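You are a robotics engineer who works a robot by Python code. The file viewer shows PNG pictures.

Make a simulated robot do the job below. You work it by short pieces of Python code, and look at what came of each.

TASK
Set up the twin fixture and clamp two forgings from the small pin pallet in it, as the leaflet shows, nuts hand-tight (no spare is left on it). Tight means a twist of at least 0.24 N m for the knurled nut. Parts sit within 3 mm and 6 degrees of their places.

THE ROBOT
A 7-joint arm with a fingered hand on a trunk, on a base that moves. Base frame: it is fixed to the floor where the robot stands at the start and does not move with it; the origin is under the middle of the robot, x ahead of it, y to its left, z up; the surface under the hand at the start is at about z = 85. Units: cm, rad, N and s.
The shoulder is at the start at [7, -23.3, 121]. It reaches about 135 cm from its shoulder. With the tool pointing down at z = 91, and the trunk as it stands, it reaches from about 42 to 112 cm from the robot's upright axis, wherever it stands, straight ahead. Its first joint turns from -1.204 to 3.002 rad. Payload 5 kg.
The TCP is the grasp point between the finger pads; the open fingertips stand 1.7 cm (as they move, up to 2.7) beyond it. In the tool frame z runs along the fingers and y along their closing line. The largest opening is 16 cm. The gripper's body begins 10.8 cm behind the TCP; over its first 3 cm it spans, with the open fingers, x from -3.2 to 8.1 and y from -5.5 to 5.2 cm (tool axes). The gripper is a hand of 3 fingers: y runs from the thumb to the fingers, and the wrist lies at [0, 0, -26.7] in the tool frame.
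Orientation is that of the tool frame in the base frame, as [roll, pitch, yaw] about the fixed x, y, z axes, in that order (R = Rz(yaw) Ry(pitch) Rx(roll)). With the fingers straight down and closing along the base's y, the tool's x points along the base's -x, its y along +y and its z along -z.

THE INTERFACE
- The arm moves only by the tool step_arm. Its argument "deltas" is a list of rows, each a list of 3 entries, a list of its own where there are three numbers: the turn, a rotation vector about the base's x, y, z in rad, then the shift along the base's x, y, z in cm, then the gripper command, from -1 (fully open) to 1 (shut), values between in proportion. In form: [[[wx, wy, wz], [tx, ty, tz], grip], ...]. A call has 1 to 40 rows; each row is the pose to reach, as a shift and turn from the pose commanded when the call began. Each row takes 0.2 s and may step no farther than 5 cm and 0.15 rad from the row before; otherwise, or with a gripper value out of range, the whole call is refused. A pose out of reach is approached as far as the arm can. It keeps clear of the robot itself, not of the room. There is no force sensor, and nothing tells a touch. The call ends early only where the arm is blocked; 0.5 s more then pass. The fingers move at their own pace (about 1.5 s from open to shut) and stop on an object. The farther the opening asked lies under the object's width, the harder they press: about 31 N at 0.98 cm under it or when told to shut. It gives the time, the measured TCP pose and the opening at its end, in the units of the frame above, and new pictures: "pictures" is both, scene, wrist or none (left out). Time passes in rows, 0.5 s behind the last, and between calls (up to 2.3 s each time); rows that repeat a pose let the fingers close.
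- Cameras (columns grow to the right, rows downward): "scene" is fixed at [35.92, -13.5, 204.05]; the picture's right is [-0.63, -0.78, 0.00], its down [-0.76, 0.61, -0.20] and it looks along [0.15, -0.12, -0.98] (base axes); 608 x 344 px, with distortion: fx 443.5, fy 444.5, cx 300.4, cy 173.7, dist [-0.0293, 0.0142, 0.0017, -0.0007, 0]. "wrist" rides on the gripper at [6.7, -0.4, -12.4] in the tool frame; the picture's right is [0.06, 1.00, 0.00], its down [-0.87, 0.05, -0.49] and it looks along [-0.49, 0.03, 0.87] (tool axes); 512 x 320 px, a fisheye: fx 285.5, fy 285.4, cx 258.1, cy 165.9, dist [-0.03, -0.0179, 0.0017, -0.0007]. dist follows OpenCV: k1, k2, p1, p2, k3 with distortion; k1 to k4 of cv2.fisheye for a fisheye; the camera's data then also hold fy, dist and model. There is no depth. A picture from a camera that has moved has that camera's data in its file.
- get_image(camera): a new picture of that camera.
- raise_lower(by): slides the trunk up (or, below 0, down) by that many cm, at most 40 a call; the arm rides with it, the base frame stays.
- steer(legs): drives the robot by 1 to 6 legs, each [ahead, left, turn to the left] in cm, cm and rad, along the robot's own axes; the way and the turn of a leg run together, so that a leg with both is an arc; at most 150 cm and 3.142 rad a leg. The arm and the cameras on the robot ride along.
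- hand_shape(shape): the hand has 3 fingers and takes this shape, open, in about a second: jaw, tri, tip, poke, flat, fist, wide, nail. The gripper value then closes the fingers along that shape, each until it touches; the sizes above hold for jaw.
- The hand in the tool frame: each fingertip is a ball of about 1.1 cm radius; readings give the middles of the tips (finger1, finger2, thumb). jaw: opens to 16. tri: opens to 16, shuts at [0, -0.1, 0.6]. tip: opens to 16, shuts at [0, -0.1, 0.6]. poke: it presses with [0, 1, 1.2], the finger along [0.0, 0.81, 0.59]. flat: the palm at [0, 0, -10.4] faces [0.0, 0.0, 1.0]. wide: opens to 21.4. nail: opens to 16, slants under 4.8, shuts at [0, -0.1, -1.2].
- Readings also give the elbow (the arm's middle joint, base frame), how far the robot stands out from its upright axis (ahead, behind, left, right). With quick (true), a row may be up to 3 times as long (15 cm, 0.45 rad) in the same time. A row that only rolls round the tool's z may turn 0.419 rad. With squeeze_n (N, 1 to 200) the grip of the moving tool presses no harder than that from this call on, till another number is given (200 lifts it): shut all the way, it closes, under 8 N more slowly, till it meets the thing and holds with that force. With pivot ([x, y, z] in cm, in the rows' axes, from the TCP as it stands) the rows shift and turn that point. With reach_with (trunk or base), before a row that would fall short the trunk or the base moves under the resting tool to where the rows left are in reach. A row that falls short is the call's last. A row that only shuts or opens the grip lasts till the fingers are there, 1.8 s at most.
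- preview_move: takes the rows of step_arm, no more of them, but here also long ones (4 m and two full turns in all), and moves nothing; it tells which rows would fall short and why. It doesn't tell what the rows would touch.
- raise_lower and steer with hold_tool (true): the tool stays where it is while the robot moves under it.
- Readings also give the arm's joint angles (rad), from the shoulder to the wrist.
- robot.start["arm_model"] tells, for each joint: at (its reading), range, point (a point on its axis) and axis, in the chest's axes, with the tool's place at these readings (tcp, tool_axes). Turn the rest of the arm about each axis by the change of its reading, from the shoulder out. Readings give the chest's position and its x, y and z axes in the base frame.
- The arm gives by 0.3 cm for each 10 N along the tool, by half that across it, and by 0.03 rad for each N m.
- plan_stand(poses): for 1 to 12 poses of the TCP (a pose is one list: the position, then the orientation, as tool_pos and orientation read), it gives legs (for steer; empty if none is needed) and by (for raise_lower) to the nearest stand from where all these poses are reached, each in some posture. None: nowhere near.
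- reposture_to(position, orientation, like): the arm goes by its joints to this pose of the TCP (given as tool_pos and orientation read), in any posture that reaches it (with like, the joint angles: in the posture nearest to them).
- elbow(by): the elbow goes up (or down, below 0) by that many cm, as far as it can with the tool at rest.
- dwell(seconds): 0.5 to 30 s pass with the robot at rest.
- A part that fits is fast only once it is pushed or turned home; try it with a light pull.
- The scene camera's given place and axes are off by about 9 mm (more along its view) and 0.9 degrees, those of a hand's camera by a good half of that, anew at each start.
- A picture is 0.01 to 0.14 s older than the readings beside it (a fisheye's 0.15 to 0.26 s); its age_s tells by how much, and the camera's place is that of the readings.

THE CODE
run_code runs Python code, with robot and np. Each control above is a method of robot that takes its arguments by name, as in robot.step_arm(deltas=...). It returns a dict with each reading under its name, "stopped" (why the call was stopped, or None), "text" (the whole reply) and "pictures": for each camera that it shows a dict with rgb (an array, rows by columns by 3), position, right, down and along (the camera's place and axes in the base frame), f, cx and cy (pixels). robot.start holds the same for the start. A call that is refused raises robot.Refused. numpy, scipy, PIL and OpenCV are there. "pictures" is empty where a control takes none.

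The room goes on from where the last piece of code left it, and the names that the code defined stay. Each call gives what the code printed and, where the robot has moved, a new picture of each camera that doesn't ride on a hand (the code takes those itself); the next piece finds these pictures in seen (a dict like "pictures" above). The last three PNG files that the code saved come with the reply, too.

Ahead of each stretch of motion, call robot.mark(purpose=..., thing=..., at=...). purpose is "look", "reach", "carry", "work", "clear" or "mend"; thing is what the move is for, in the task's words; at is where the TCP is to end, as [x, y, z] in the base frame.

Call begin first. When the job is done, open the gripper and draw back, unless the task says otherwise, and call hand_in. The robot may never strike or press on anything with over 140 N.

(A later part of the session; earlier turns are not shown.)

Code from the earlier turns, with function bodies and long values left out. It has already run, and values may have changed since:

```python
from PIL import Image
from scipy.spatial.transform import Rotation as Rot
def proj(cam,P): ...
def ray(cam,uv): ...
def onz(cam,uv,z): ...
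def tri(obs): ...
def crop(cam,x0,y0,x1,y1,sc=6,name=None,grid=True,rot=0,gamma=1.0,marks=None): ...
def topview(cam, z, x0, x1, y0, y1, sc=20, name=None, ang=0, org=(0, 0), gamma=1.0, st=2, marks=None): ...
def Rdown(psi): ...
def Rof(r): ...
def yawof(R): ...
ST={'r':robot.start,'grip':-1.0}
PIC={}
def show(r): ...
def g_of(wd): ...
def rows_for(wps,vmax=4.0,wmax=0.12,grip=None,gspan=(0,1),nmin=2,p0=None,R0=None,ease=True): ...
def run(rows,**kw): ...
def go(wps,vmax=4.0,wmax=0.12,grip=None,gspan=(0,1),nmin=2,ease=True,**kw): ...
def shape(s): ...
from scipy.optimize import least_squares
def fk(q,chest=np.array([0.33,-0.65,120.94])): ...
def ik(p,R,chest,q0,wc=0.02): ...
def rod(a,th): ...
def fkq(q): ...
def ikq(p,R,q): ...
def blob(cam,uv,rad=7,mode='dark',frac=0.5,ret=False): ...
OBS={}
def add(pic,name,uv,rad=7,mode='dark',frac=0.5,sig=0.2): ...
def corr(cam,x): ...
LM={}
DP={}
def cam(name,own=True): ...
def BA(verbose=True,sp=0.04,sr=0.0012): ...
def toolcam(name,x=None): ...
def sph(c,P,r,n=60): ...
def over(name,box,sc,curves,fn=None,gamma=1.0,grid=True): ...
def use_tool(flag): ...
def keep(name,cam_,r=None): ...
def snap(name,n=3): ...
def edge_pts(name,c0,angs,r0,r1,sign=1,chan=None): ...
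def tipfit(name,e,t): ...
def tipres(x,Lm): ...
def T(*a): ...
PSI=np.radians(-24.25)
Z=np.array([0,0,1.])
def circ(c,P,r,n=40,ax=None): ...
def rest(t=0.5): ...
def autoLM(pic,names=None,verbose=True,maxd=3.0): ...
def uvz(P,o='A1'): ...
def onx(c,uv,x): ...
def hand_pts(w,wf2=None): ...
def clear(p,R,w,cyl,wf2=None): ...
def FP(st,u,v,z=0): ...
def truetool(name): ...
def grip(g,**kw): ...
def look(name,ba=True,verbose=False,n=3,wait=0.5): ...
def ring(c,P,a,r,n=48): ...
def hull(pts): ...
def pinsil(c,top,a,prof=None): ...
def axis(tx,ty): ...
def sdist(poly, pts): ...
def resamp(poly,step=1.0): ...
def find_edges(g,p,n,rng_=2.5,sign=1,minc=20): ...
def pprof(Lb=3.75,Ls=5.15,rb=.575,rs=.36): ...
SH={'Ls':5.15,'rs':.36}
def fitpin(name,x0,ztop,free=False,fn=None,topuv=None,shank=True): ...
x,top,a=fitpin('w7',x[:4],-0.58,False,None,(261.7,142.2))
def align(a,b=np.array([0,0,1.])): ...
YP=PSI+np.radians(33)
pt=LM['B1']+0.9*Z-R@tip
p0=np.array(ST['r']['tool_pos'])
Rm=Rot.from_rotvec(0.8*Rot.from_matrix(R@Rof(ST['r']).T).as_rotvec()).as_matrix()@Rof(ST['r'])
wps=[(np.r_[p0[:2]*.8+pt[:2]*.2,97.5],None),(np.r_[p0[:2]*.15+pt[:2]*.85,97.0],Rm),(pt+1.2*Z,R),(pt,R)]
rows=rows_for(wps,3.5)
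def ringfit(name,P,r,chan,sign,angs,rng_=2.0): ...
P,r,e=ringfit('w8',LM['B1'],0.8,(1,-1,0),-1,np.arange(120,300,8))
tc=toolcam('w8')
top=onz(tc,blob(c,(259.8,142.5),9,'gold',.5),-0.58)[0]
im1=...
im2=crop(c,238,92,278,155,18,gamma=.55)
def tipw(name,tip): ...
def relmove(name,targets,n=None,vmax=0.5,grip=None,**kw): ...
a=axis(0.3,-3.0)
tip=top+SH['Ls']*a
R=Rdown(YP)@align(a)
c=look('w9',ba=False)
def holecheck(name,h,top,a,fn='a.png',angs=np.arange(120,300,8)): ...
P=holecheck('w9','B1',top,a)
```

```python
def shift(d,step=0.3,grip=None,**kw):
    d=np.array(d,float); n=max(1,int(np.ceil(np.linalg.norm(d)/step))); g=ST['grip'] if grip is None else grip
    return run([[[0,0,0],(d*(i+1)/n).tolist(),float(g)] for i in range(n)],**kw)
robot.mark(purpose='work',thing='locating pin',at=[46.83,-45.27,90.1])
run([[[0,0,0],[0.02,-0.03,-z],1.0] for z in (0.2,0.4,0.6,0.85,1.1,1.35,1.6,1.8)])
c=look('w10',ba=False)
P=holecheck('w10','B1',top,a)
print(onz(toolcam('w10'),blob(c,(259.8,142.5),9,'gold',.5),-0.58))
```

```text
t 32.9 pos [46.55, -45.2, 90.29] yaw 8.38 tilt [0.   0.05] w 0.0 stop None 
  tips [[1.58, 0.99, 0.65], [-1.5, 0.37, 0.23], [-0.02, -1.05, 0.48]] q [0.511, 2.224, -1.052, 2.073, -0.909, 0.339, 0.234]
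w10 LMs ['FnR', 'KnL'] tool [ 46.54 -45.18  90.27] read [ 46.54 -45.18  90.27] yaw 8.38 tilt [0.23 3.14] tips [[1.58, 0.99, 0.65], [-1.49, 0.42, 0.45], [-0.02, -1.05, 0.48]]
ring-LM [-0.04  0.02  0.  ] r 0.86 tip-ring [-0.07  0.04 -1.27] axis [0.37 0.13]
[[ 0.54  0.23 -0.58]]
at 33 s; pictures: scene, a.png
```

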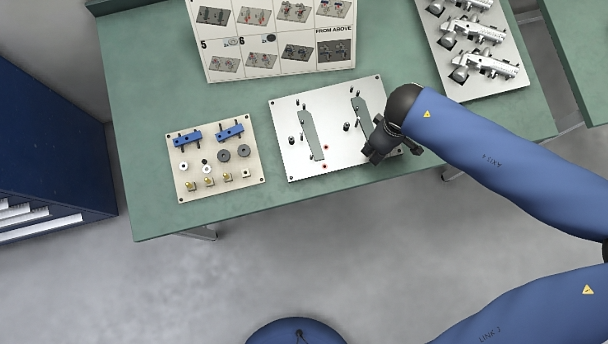

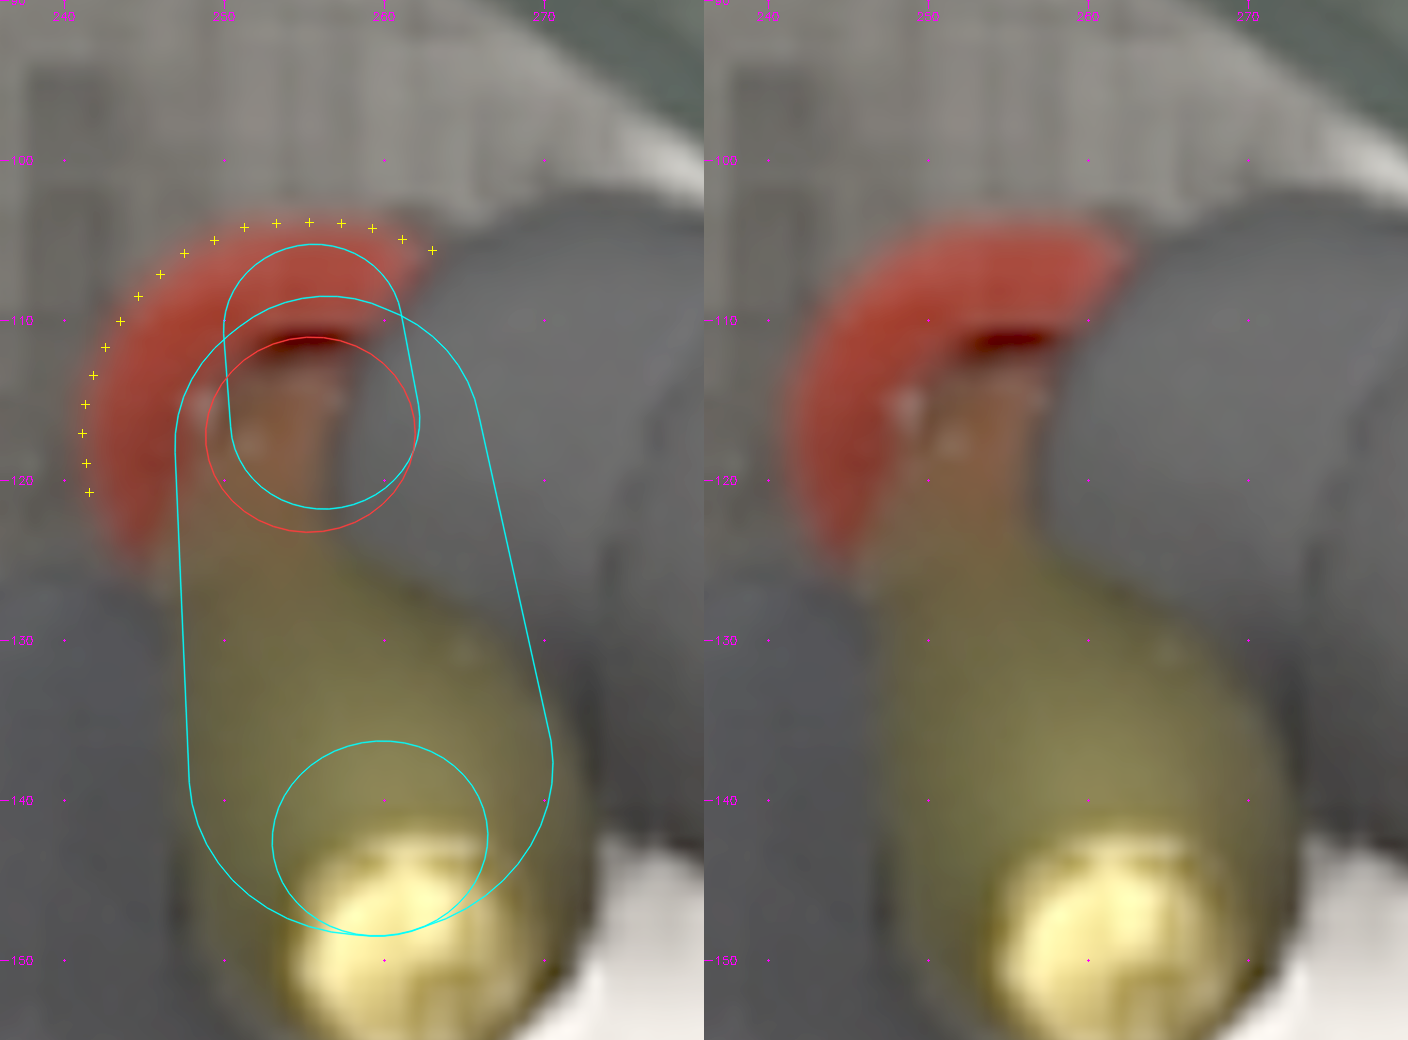

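```python
c=look('w10',ba=False,n=6); cw=cam('w10')
P,r,e=ringfit('w10',LM['B1'],0.835,(1,-1,0),-1,np.arange(120,280,8)); print(P-LM['B1'])
uvt,d=blob(c,(261.5,151),11,'gold',.5,True); print(uvt,d, 'before',blob(PIC['w9'],(259.8,142.5),10,'gold',.5,True))
for z in (90.8,91.4,91.8,92.1): print(z,onz(cw,uvt,z)[0]-P)
dn=np.array([0,0,-1.])
im1=over('w10',(230,95,290,170),14,pinsil(cw,P+4.95*Z,dn,pprof(Ls=5.05)),gamma=.55)
im2=crop(c,230,95,290,170,14,gamma=.55)
Image.fromarray(np.hstack([im1,im2])).save('a.png')
crop(c,0,0,512,320,3,'b.png',gamma=.7)
```

```text
w10 LMs ['FnR', 'KnL'] tool [ 46.54 -45.17  90.27] read [ 46.54 -45.17  90.27] yaw 8.38 tilt [0.23 3.14] tips [[1.58, 0.99, 0.65], [-1.49, 0.42, 0.45], [-0.02, -1.05, 0.48]]
[-0.04  0.03  0.  ]
[261.06 148.87] 12.906414773807441 before (array([259.75, 142.51]), np.float64(12.60225134005131))
90.8 [0.25 0.18 3.73]
91.4 [-0.04  0.08  4.33]
91.8 [-0.23  0.01  4.73]
92.1 [-0.38 -0.04  5.03]
at 34 s; pictures: scene, a.png, b.png
```

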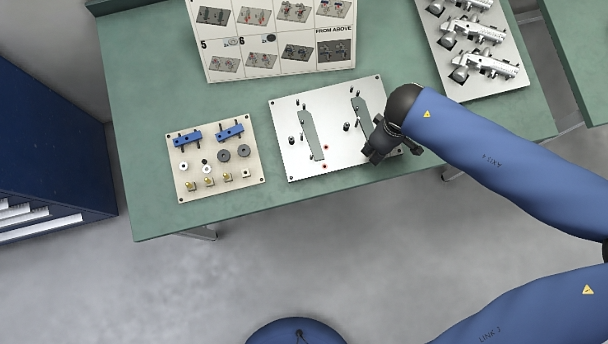

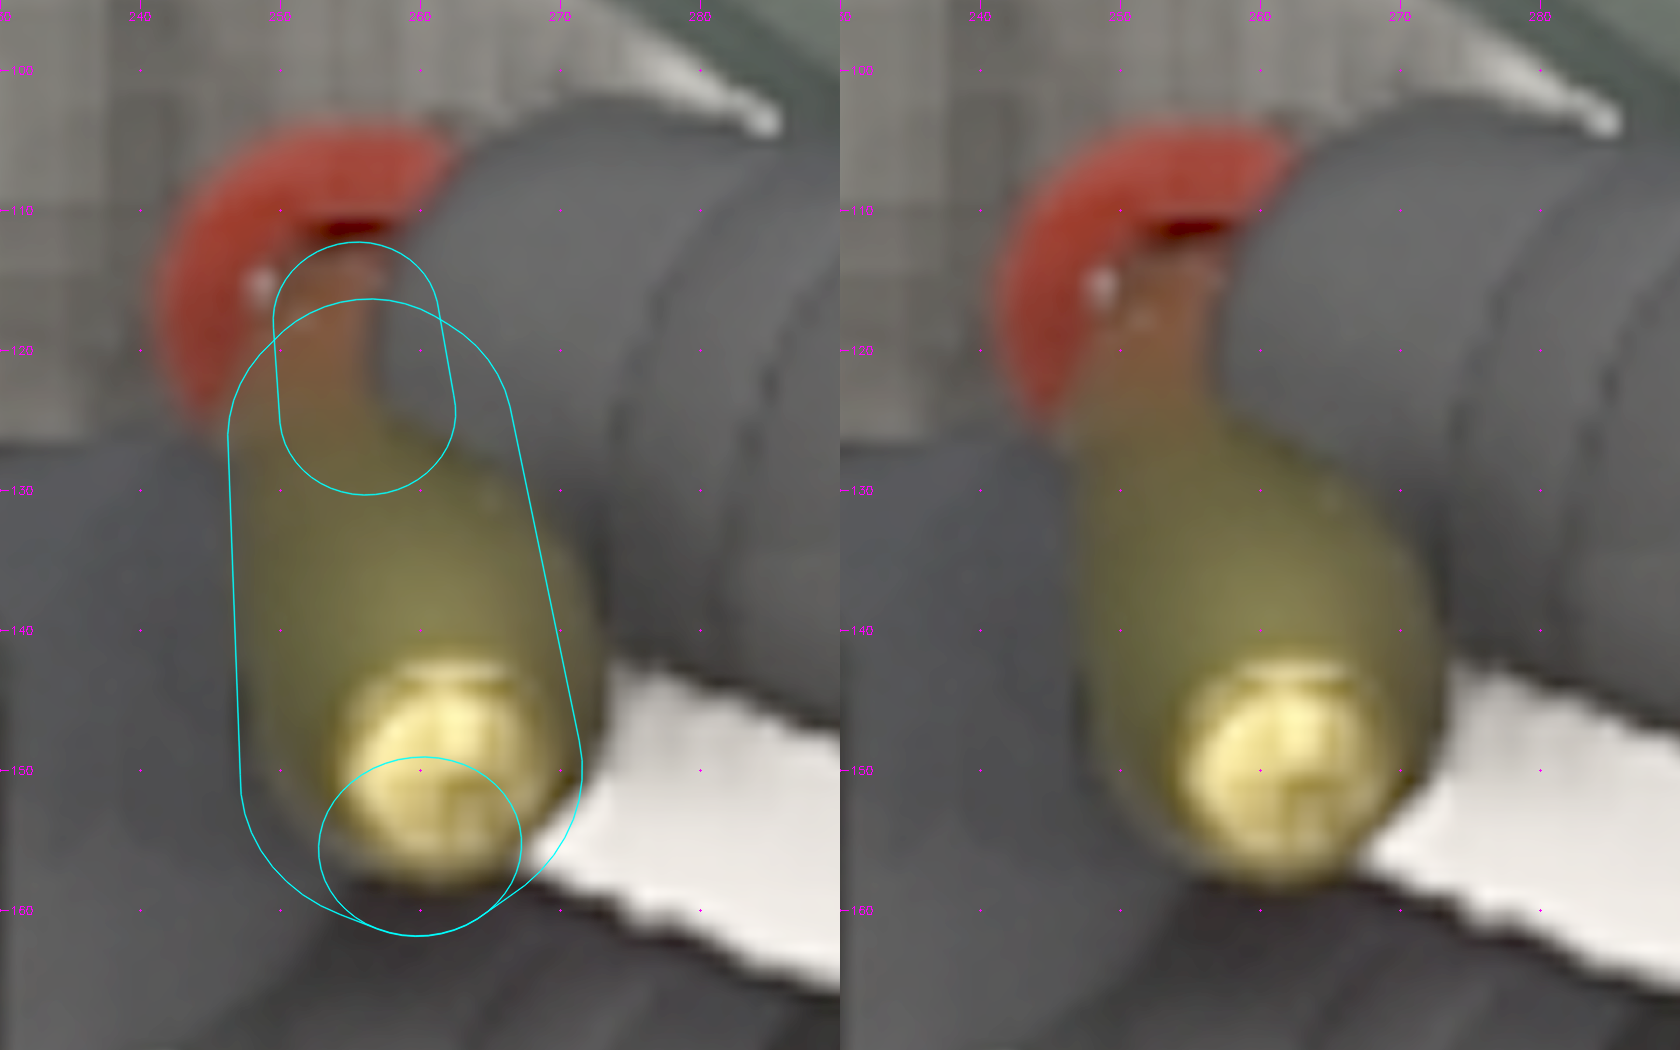

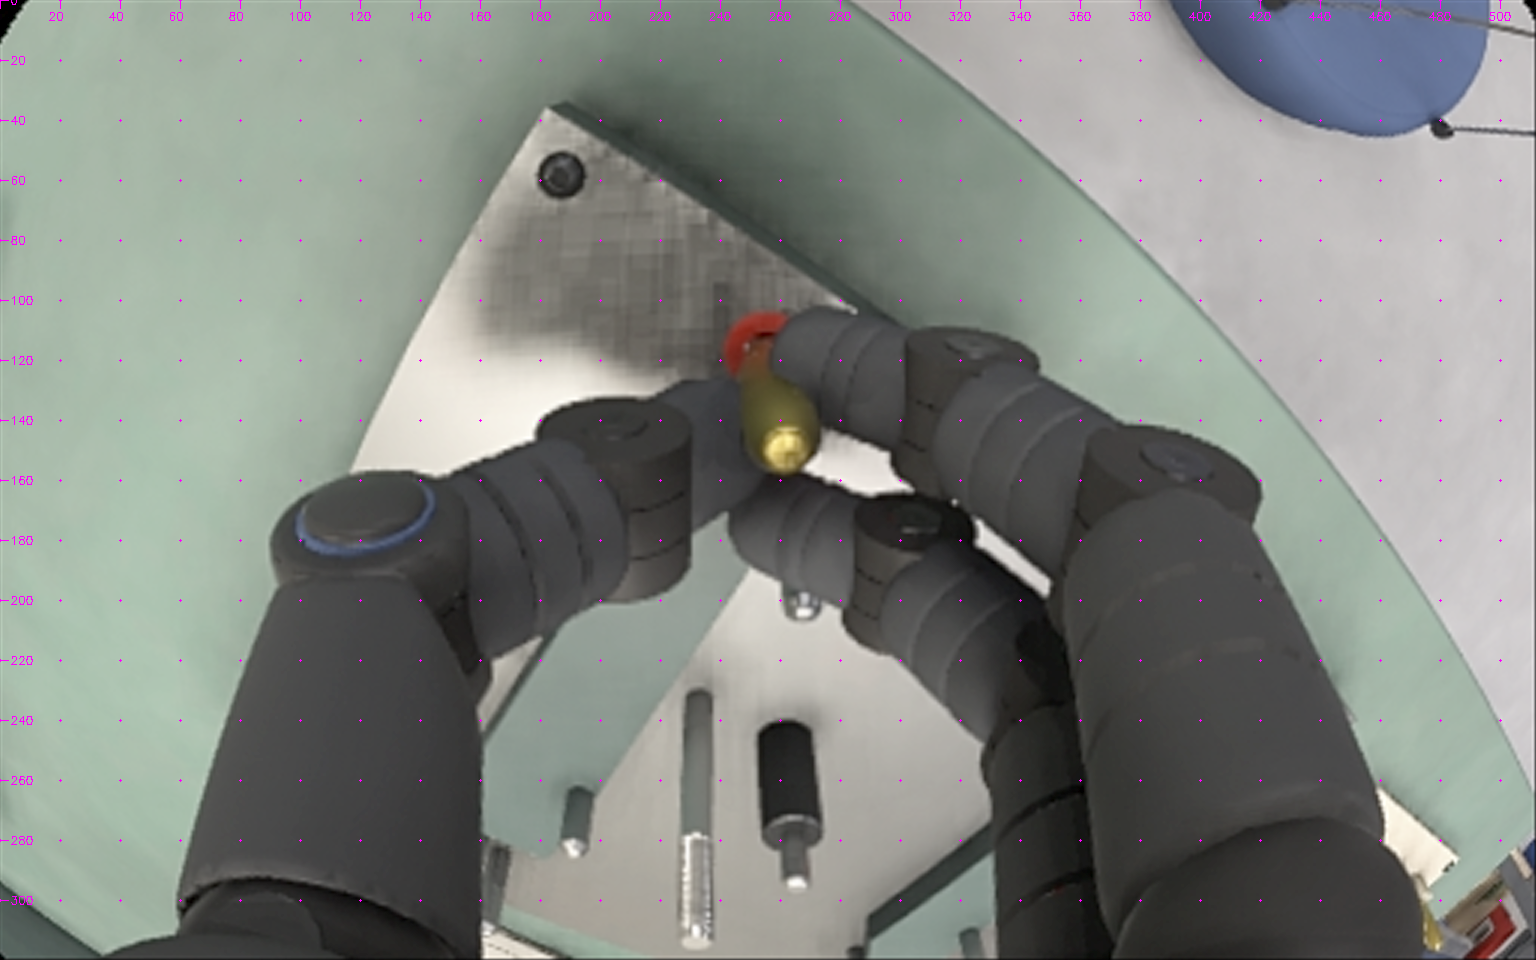

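```python
robot.mark(purpose='mend',thing='locating pin',at=[46.6,-45.2,91.0])
shift([0.08,0,0.75],0.25)
c=look('w11',ba=False,n=8); cw=cam('w11')
P,r,e=ringfit('w11',LM['B1'],0.835,(1,-1,0),-1,np.arange(120,280,8)); print(P-LM['B1'])
im1=over('w11',(232,92,282,165),15,[(circ(cw,P,0.4),2)],gamma=.55)
im2=crop(c,232,92,282,165,15,gamma=.55)
Image.fromarray(np.hstack([im1,im2])).save('a.png')
```

```text
t 34.9 pos [46.85, -45.33, 90.91] yaw 8.38 tilt [0.01 0.06] w 0.05 stop None 
  tips [[1.58, 0.99, 0.65], [-1.49, 0.42, 0.45], [-0.02, -1.05, 0.48]] q [0.511, 2.231, -1.044, 2.072, -0.915, 0.347, 0.234]
w11 LMs ['FnR', 'B1'] tool [ 46.85 -45.34  90.89] read [ 46.85 -45.34  90.89] yaw 8.38 tilt [0.35 3.15] tips [[1.58, 0.99, 0.65], [-1.49, 0.42, 0.45], [-0.02, -1.05, 0.48]]
[ 0.11 -0.09  0.  ]
at 35 s; pictures: scene, a.png
```

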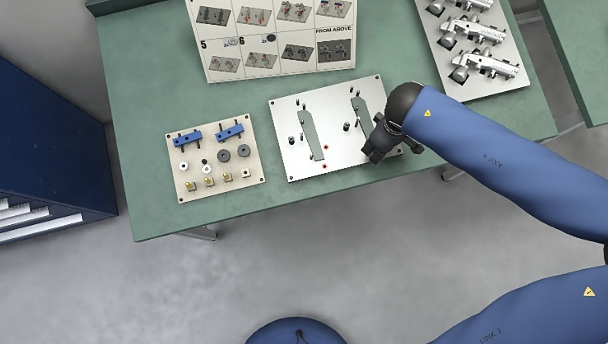

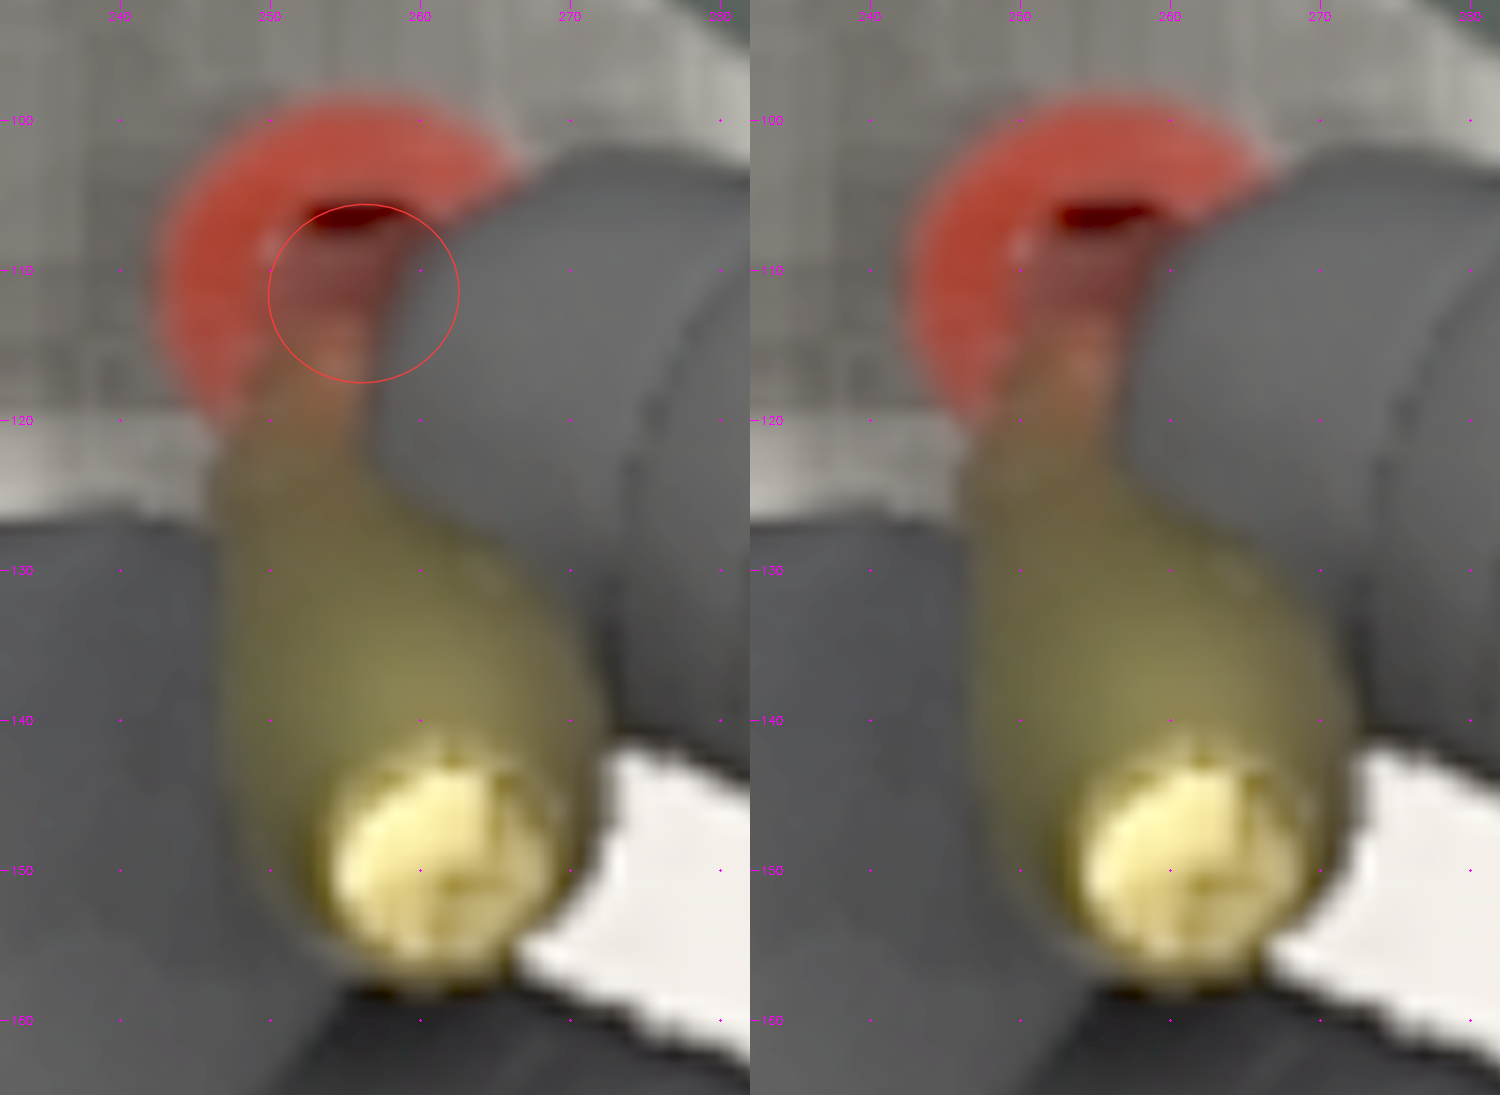

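```python
def chanimg(name,kind):
    im=PIC[name]['rgb'].astype(float)+6
    if kind=='gb': return 200*np.log(im[...,1]/im[...,2])
    if kind=='b': return -im[...,2]
    if kind=='rb': return 200*np.log(im[...,0]/im[...,2])
ims=[]
for nm in ('w9','w10','w11'):
    g=chanimg(nm,'gb'); g=np.clip((g+20)*1.6,0,255).astype(np.uint8)
    ims.append(crop(np.dstack([g]*3),238,98,280,162,14))
Image.fromarray(np.hstack(ims)).save('a.png')
ims=[]
for nm in ('w9','w10','w11'):
    g=np.clip(PIC[nm]['rgb'].astype(float)*2.4,0,255).astype(np.uint8)
    ims.append(crop(g,241,98,269,130,21))
Image.fromarray(np.hstack(ims)).save('b.png')
```

```text
at 35 s; pictures: a.png, b.png
```

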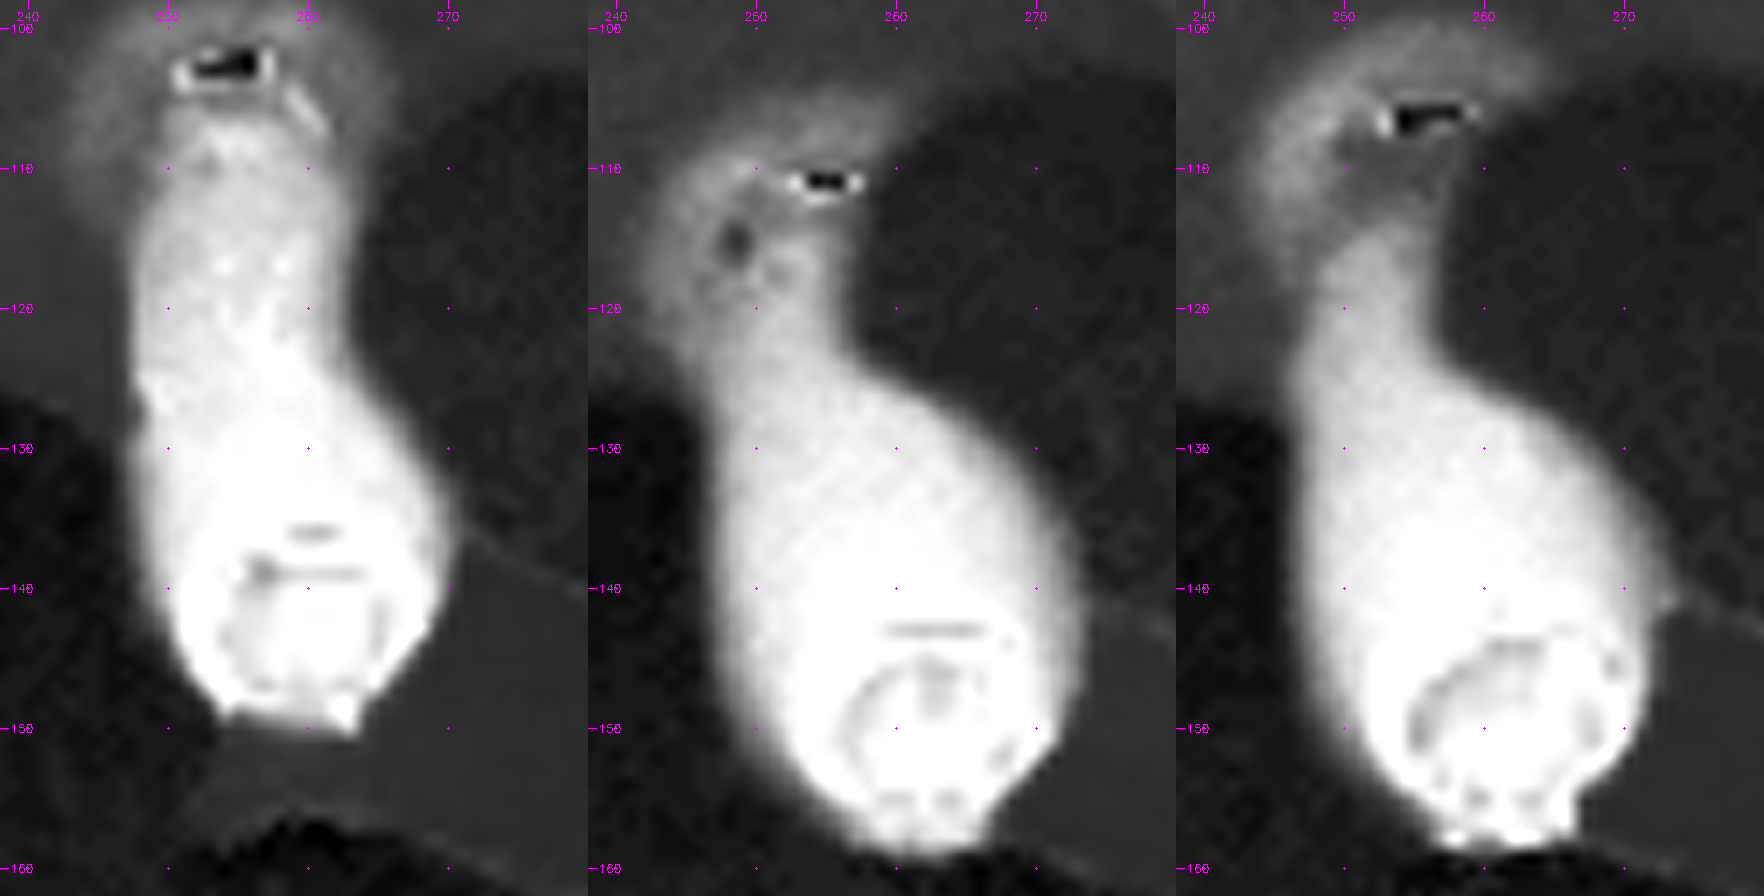

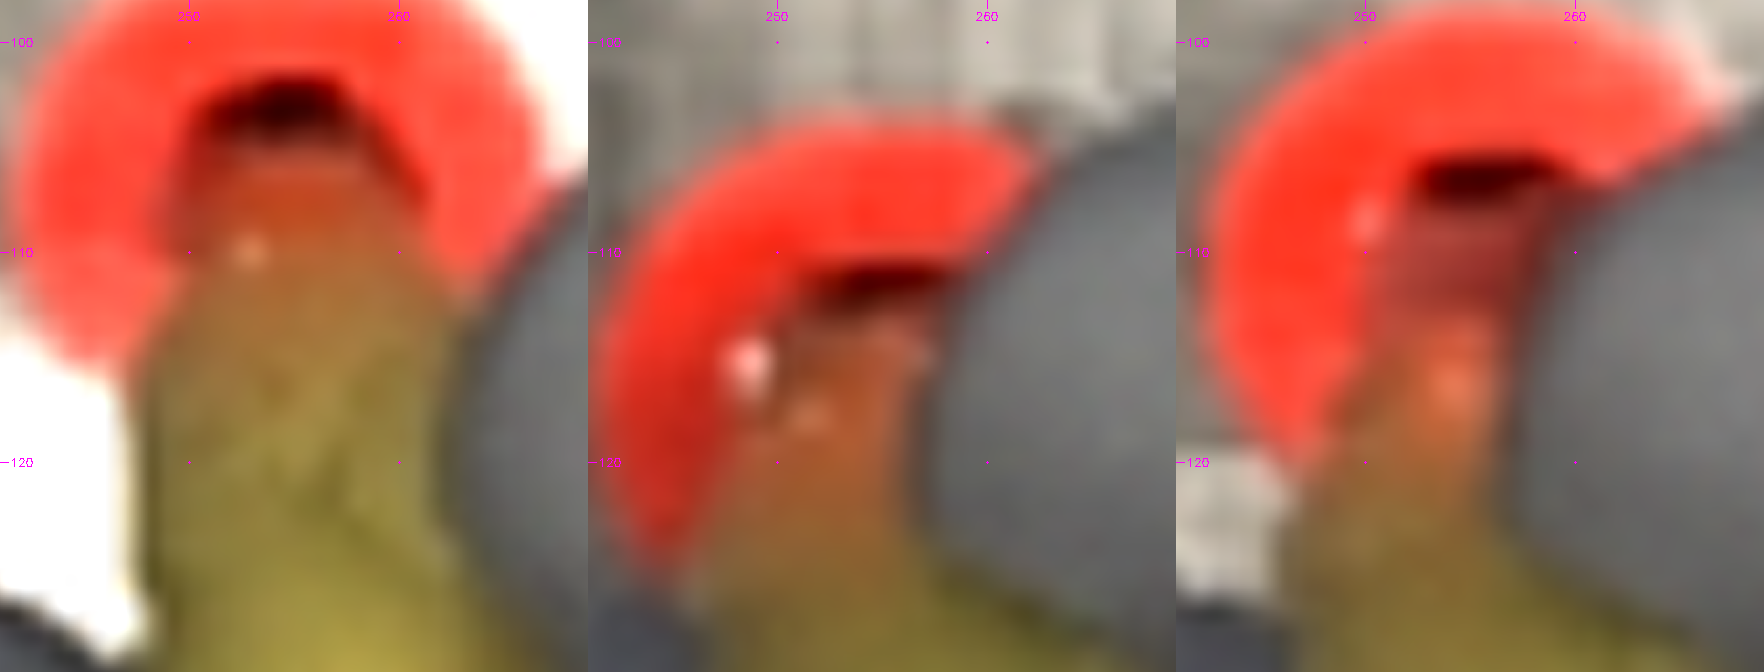

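```python
for k in [k for k in OBS if k[0] in('w9','w10','w11') and k[1]!='FnR']: del OBS[k]
def ringLM(name,h,angs=np.arange(120,280,8),r=0.835):
    cw=cam(name); P,r_,e=ringfit(name,LM[h],r,(1,-1,0),-1,angs); W=onz(cw,e,P[2])
    s=least_squares(lambda y:(np.linalg.norm(W[:,:2]-y[:2],axis=1)-r)/0.02,P[:2],loss='soft_l1')
    OBS[(name,h)]=(proj(cw,[s.x[0],s.x[1],P[2]])[0],0.25); return len(e),r_
for nm in ('w8','w9','w10','w11'): print(ringLM(nm,'B1'))
_BA=BA
def BA(verbose=True): return _BA(verbose,sp=0.07,sr=0.0017)
BA(False)
for nm in ('w8','w9','w10','w11'):
    p,R=truetool(nm); print(nm,p,'hole in tool',R.T@(LM['B1']-p),'DP',DP[nm][:3],np.degrees(DP[nm][3:]))
tc=toolcam('w11'); p,R=truetool('w10'); zt=(R.T@(LM['B1']-p))[2]
for nm,uv in (('w10',(254.8,114)),('w11',(254.8,113.3))):
    e=onz(tc,uv,zt)[0]; print(nm,'near edge',e,'centre',e-[.365,0,0])
    for Ls in (5.05,5.3):
        tp=onz(tc,(261.2,150.5),zt-Ls)[0]; d=e-[.34,0,0]-tp; print('  ',Ls,tp,np.degrees(np.arctan(d[:2]/d[2])),'width px',1.15/np.linalg.norm(tp+[0,0,.6]-tc['position'])*285.5)
```

```text
(20, np.float64(0.8402876292974906))
(20, np.float64(0.844995868055326))
(15, np.float64(0.8668759498247472))
(17, np.float64(0.8586869320446706))
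cost 18.7 n 250 w [ 0.13  0.44 -0.59] [-0.1  -0.1   0.01] sd [0.06 0.04 0.07] [0.1  0.09 0.08] s [-0.75  0.49  0.5 ] [-0.73 -0.88 -0.31]
w8 [ 46.69 -45.48  92.25] hole in tool [ 0.68 -0.03  5.23] DP [-0.03 -0.04  0.01] [ 0.02 -0.02 -0.  ]
w9 [ 46.73 -45.25  91.87] hole in tool [ 0.83 -0.16  4.82] DP [ 0.01 -0.07 -0.03] [ 0.04 -0.    0.03]
w10 [ 46.64 -45.2   90.27] hole in tool [ 0.75 -0.1   3.22] DP [-0.04  0.07  0.04] [-0.04 -0.02 -0.02]
w11 [ 46.77 -45.28  90.93] hole in tool [ 0.89 -0.04  3.88] DP [ 0.07 -0.03 -0.07] [0.03 0.04 0.01]
w10 near edge [ 0.93 -0.13  3.22] centre [ 0.56 -0.13  3.22]
   5.05 [ 0.97  0.21 -1.83] [-4.34 -3.87] width px 24.68958752133549
   5.3 [ 1.09  0.2  -2.08] [-5.47 -3.57] width px 25.2188824107878
w11 near edge [ 0.97 -0.13  3.22] centre [ 0.61 -0.13  3.22]
   5.05 [ 0.97  0.21 -1.83] [-3.83 -3.9 ] width px 24.68958752133549
   5.3 [ 1.09  0.2  -2.08] [-4.98 -3.6 ] width px 25.2188824107878
at 35 s; pictures: none, as the robot has not moved
```

```python
tip=np.array([0.63,-0.13,3.25]); a=axis(-4.2,-3.75); SH['Ls']=5.25; top=tip-SH['Ls']*a
R=Rdown(YP)@align(a)
tgt=LM['B1']+0.25*Z-R@tip; print(tgt)
robot.mark(purpose='mend',thing='locating pin',at=(tgt-0.8*Z).round(2).tolist())
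p,R0=truetool('w11'); run(rows_for([(tgt,R)],0.2,0.03,p0=p,R0=R0))
def lookhole(name,h,angs=np.arange(120,280,8)):
    c=look(name,ba=False,n=6)
    for k in [k for k in OBS if k[0]==name and k[1] not in('FnR','FnL','KnR')]: del OBS[k]
    print(ringLM(name,h,angs)); BA(False); p,R=truetool(name); print('tool',p,'hole in tool',R.T@(LM[h]-p)); return c
c=lookhole('w12','B1')
def tipview(name,h,top,a,fn='a.png'):
    tc=toolcam(name); tip=top+SH['Ls']*a
    print('tip-hole',tipw(name,tip)-LM[h],'axis',np.degrees((truetool(name)[1]@a)[:2]))
    im1=over(name,(238,94,280,162),14,pinsil(tc,top,a,pprof(Ls=SH['Ls']))+[(circ(cam(name),LM[h],0.4),2)],gamma=.55)
    im2=crop(np.clip(PIC[name]['rgb'].astype(float)*2.2,0,255).astype(np.uint8),238,94,280,162,14)
    g=np.clip((chanimg(name,'gb')+20)*1.6,0,255).astype(np.uint8); im3=crop(np.dstack([g]*3),238,94,280,162,14)
    Image.fromarray(np.hstack([im1,im2,im3])).save(fn)
tipview('w12','B1',top,a)
```

```text
[ 46.79 -45.18  90.49]
t 36.7 pos [46.76, -45.21, 90.39] yaw 8.65 tilt [-0.08  0.05] w 0.05 stop None 
  tips [[1.58, 0.99, 0.65], [-1.49, 0.42, 0.45], [-0.02, -1.05, 0.48]] q [0.433, 2.196, -0.97, 2.037, -0.993, 0.384, 0.23]
w12 LMs ['FnR', 'KnL'] tool [ 46.9  -45.15  90.41] read [ 46.9  -45.15  90.41] yaw 8.65 tilt [-4.83  2.75] tips [[1.58, 0.99, 0.65], [-1.49, 0.42, 0.45], [-0.02, -1.05, 0.48]]
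(15, np.float64(0.8769159787473516))
cost 19.0 n 260 w [ 0.13  0.44 -0.59] [-0.1  -0.09  0.  ] sd [0.06 0.04 0.07] [0.1  0.09 0.08] s [-0.74  0.5   0.51] [-0.72 -0.88 -0.32]
tool [ 46.85 -45.13  90.42] hole in tool [ 0.67 -0.17  3.44]
tip-hole [0.05 0.04 0.19] axis [-0.14 -0.29]
at 37 s; pictures: scene, a.png
```

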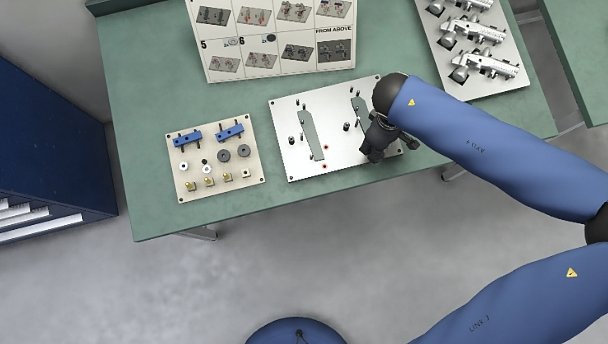

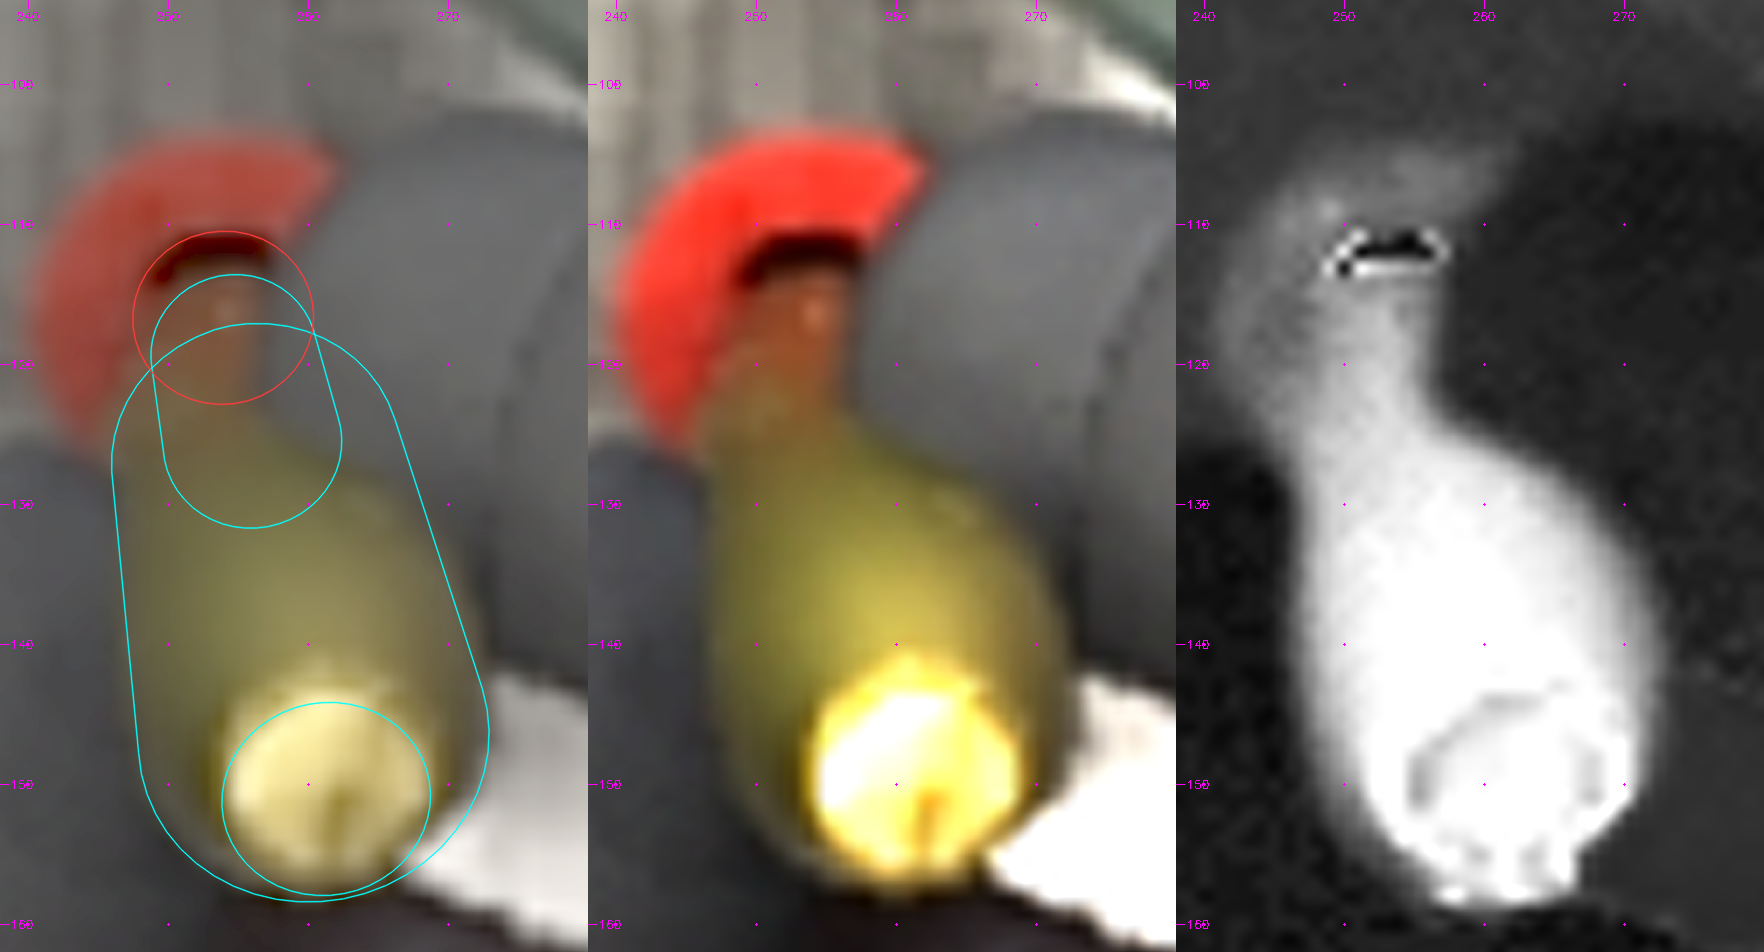

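```python
run([[[0,0,0],[-0.06,-0.035,-z],1.0] for z in (0.05,0.15,0.3,0.45,0.6)])
c=lookhole('w13','B1'); tipview('w13','B1',top,a)
```

```text
t 38.4 pos [46.71, -45.23, 89.91] yaw 8.65 tilt [-0.08  0.05] w 0.06 stop None 
  tips [[1.58, 0.99, 0.65], [-1.49, 0.42, 0.45], [-0.02, -0.97, 0.33]] q [0.435, 2.19, -0.981, 2.039, -0.986, 0.375, 0.23]
w13 LMs ['FnR', 'KnL'] tool [ 46.71 -45.23  89.91] read [ 46.71 -45.23  89.91] yaw 8.54 tilt [-4.86  2.64] tips [[1.58, 0.99, 0.65], [-1.49, 0.42, 0.45], [-0.02, -0.97, 0.33]]
(13, np.float64(0.8772833100303316))
cost 19.6 n 270 w [ 0.13  0.44 -0.58] [-0.1  -0.08 -0.01] sd [0.06 0.04 0.07] [0.1  0.09 0.08] s [-0.73  0.49  0.51] [-0.72 -0.89 -0.34]
tool [ 46.67 -45.18  89.91] hole in tool [ 0.5  -0.13  2.92]
tip-hole [-0.15 -0.01 -0.32] axis [-0.18 -0.39]
at 39 s; pictures: scene, a.png
```

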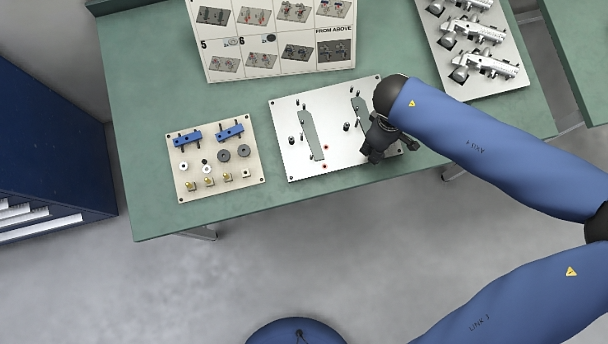

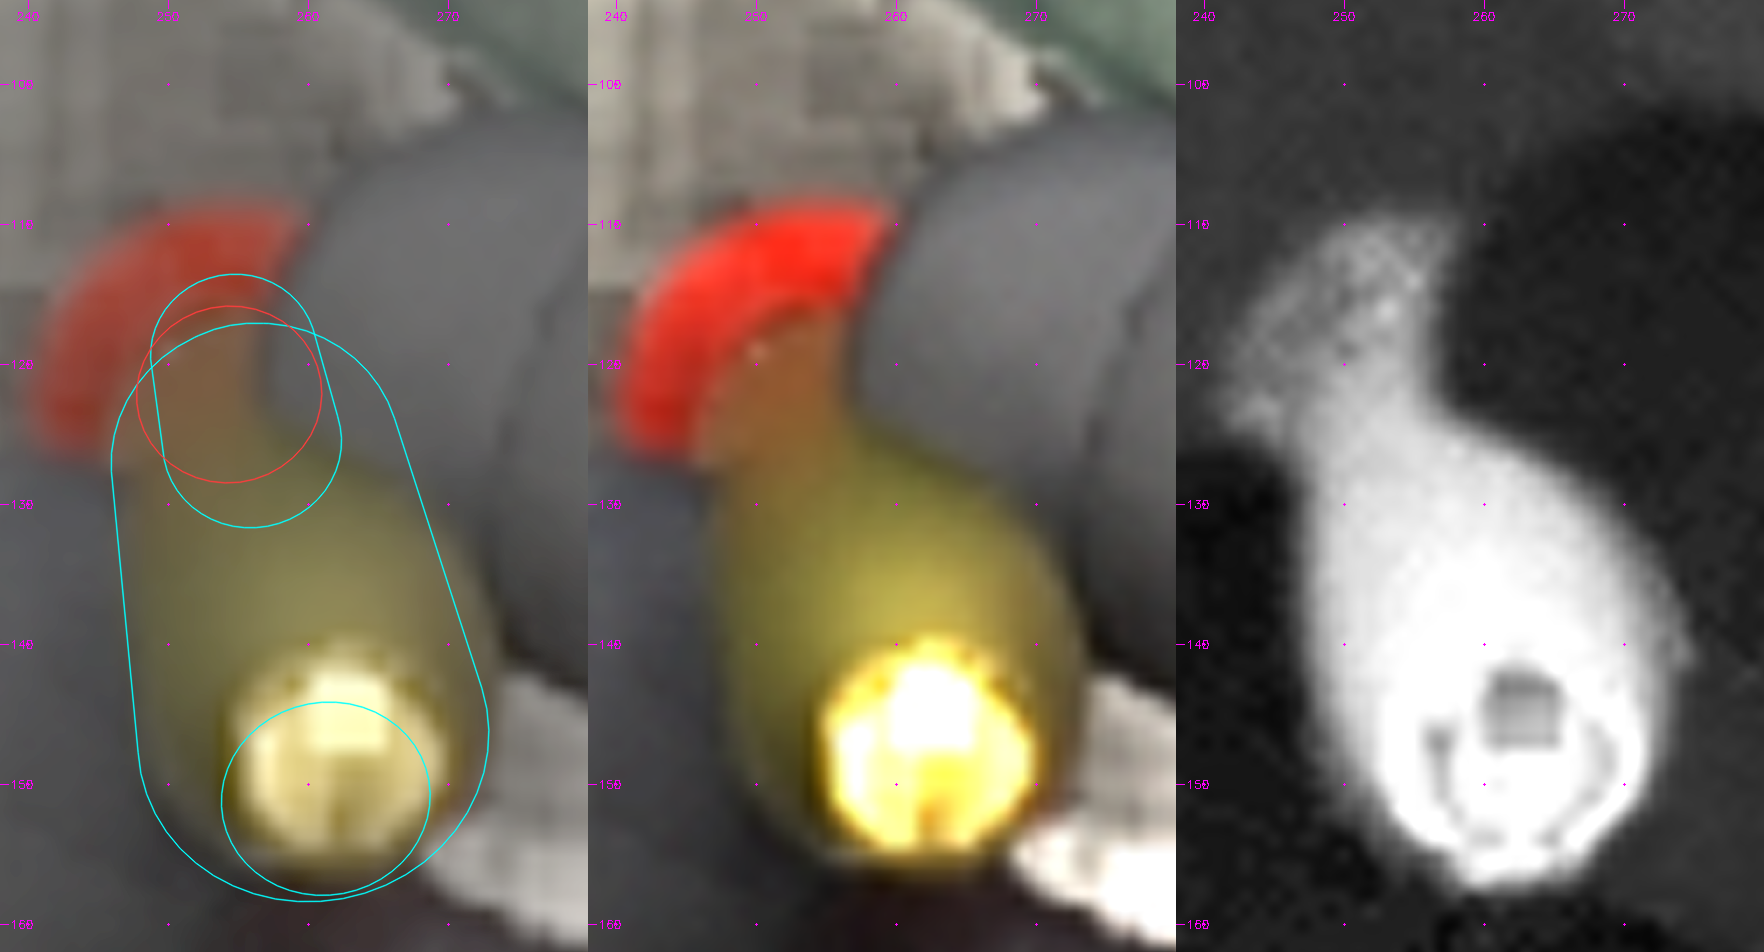

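```python
for nm,uv in (('w12',(261.2,150.0)),('w13',(262.3,148.3))):
    print(nm,[ (onz(cam(nm),uv,LM['B1'][2]+h)[0]-LM['B1']).round(2).tolist() for h in (4.8,5.0,5.2,5.4)])
for nm in ('w9','w10','w11','w12','w13'):
    g=chanimg(nm,'gb'); best=0
    for y in range(134,152):
        row=g[y,240:282]; m=np.where(row>45)[0]
        if len(m): 
            l=m[0]-(row[m[0]]-45)/(row[m[0]]-row[m[0]-1]); r_=m[-1]+(row[m[-1]]-45)/(row[m[-1]]-row[m[-1]+1]); best=max(best,r_-l)
    print(nm,best)
keep('s4',seen['scene']); crop(PIC['s4'],345,110,425,185,12,'a.png',marks=proj(cam('s4'),[LM['B1'],LM['B1']+5.1*Z]),gamma=.7)
```

```text
w12 [[0.26, 0.15, 4.8], [0.18, 0.12, 5.0], [0.1, 0.09, 5.2], [0.03, 0.06, 5.4]]
w13 [[-0.23, 0.07, 4.8], [-0.3, 0.03, 5.0], [-0.38, 0.0, 5.2], [-0.45, -0.03, 5.4]]
w9 22.90619406828883
w10 26.329419337109165
w11 26.858410855780274
w12 25.871318984113337
w13 27.172381560233692
at 39 s; pictures: a.png
```

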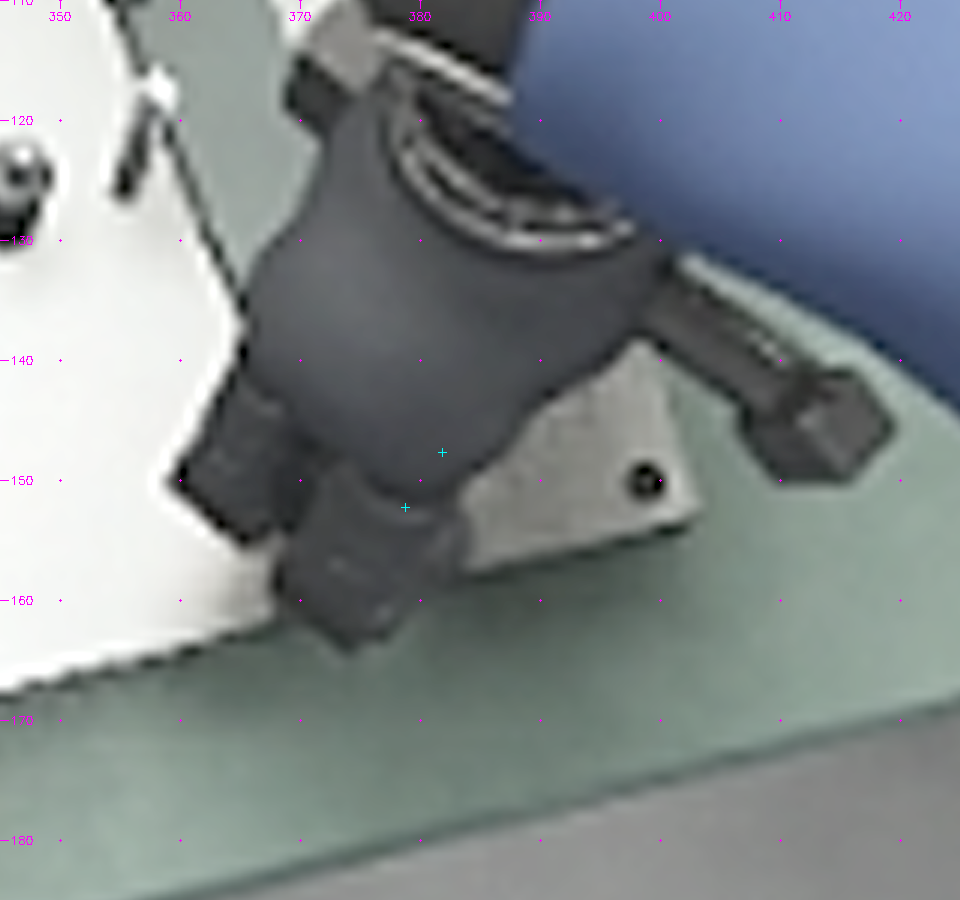

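```python
run([[[0,0,0],d,1.0] for d in ([0.12,0,0],[0.22,0,0],[0.28,0,-0.04],[0.2,0.12,-0.08],[0.1,0,-0.12],[0.2,-0.12,-0.16],[0.28,0,-0.2],[0.2,0,-0.22])])
c=lookhole('w14','B1'); tipview('w14','B1',top,a)
```

```text
t 40.5 pos [46.77, -45.24, 89.83] yaw 8.58 tilt [-0.09  0.05] w 0.04 stop None 
  tips [[1.58, 0.99, 0.65], [-1.54, 0.42, 0.31], [-0.03, -0.81, 0.32]] q [0.429, 2.185, -0.977, 2.032, -0.99, 0.379, 0.229]
w14 LMs ['FnR', 'KnL'] tool [ 46.77 -45.26  89.81] read [ 46.77 -45.26  89.81] yaw 8.58 tilt [-4.95  2.8 ] tips [[1.58, 0.99, 0.65], [-1.54, 0.42, 0.31], [-0.03, -0.81, 0.32]]
(14, np.float64(0.8906122013937209))
cost 20.6 n 280 w [ 0.13  0.44 -0.58] [-0.1  -0.08 -0.02] sd [0.06 0.04 0.07] [0.1  0.09 0.08] s [-0.72  0.49  0.5 ] [-0.72 -0.89 -0.35]
tool [ 46.74 -45.21  89.85] hole in tool [ 0.57 -0.1   2.88]
tip-hole [-0.08 -0.02 -0.36] axis [-0.25 -0.23]
at 41 s; pictures: scene, a.png
```

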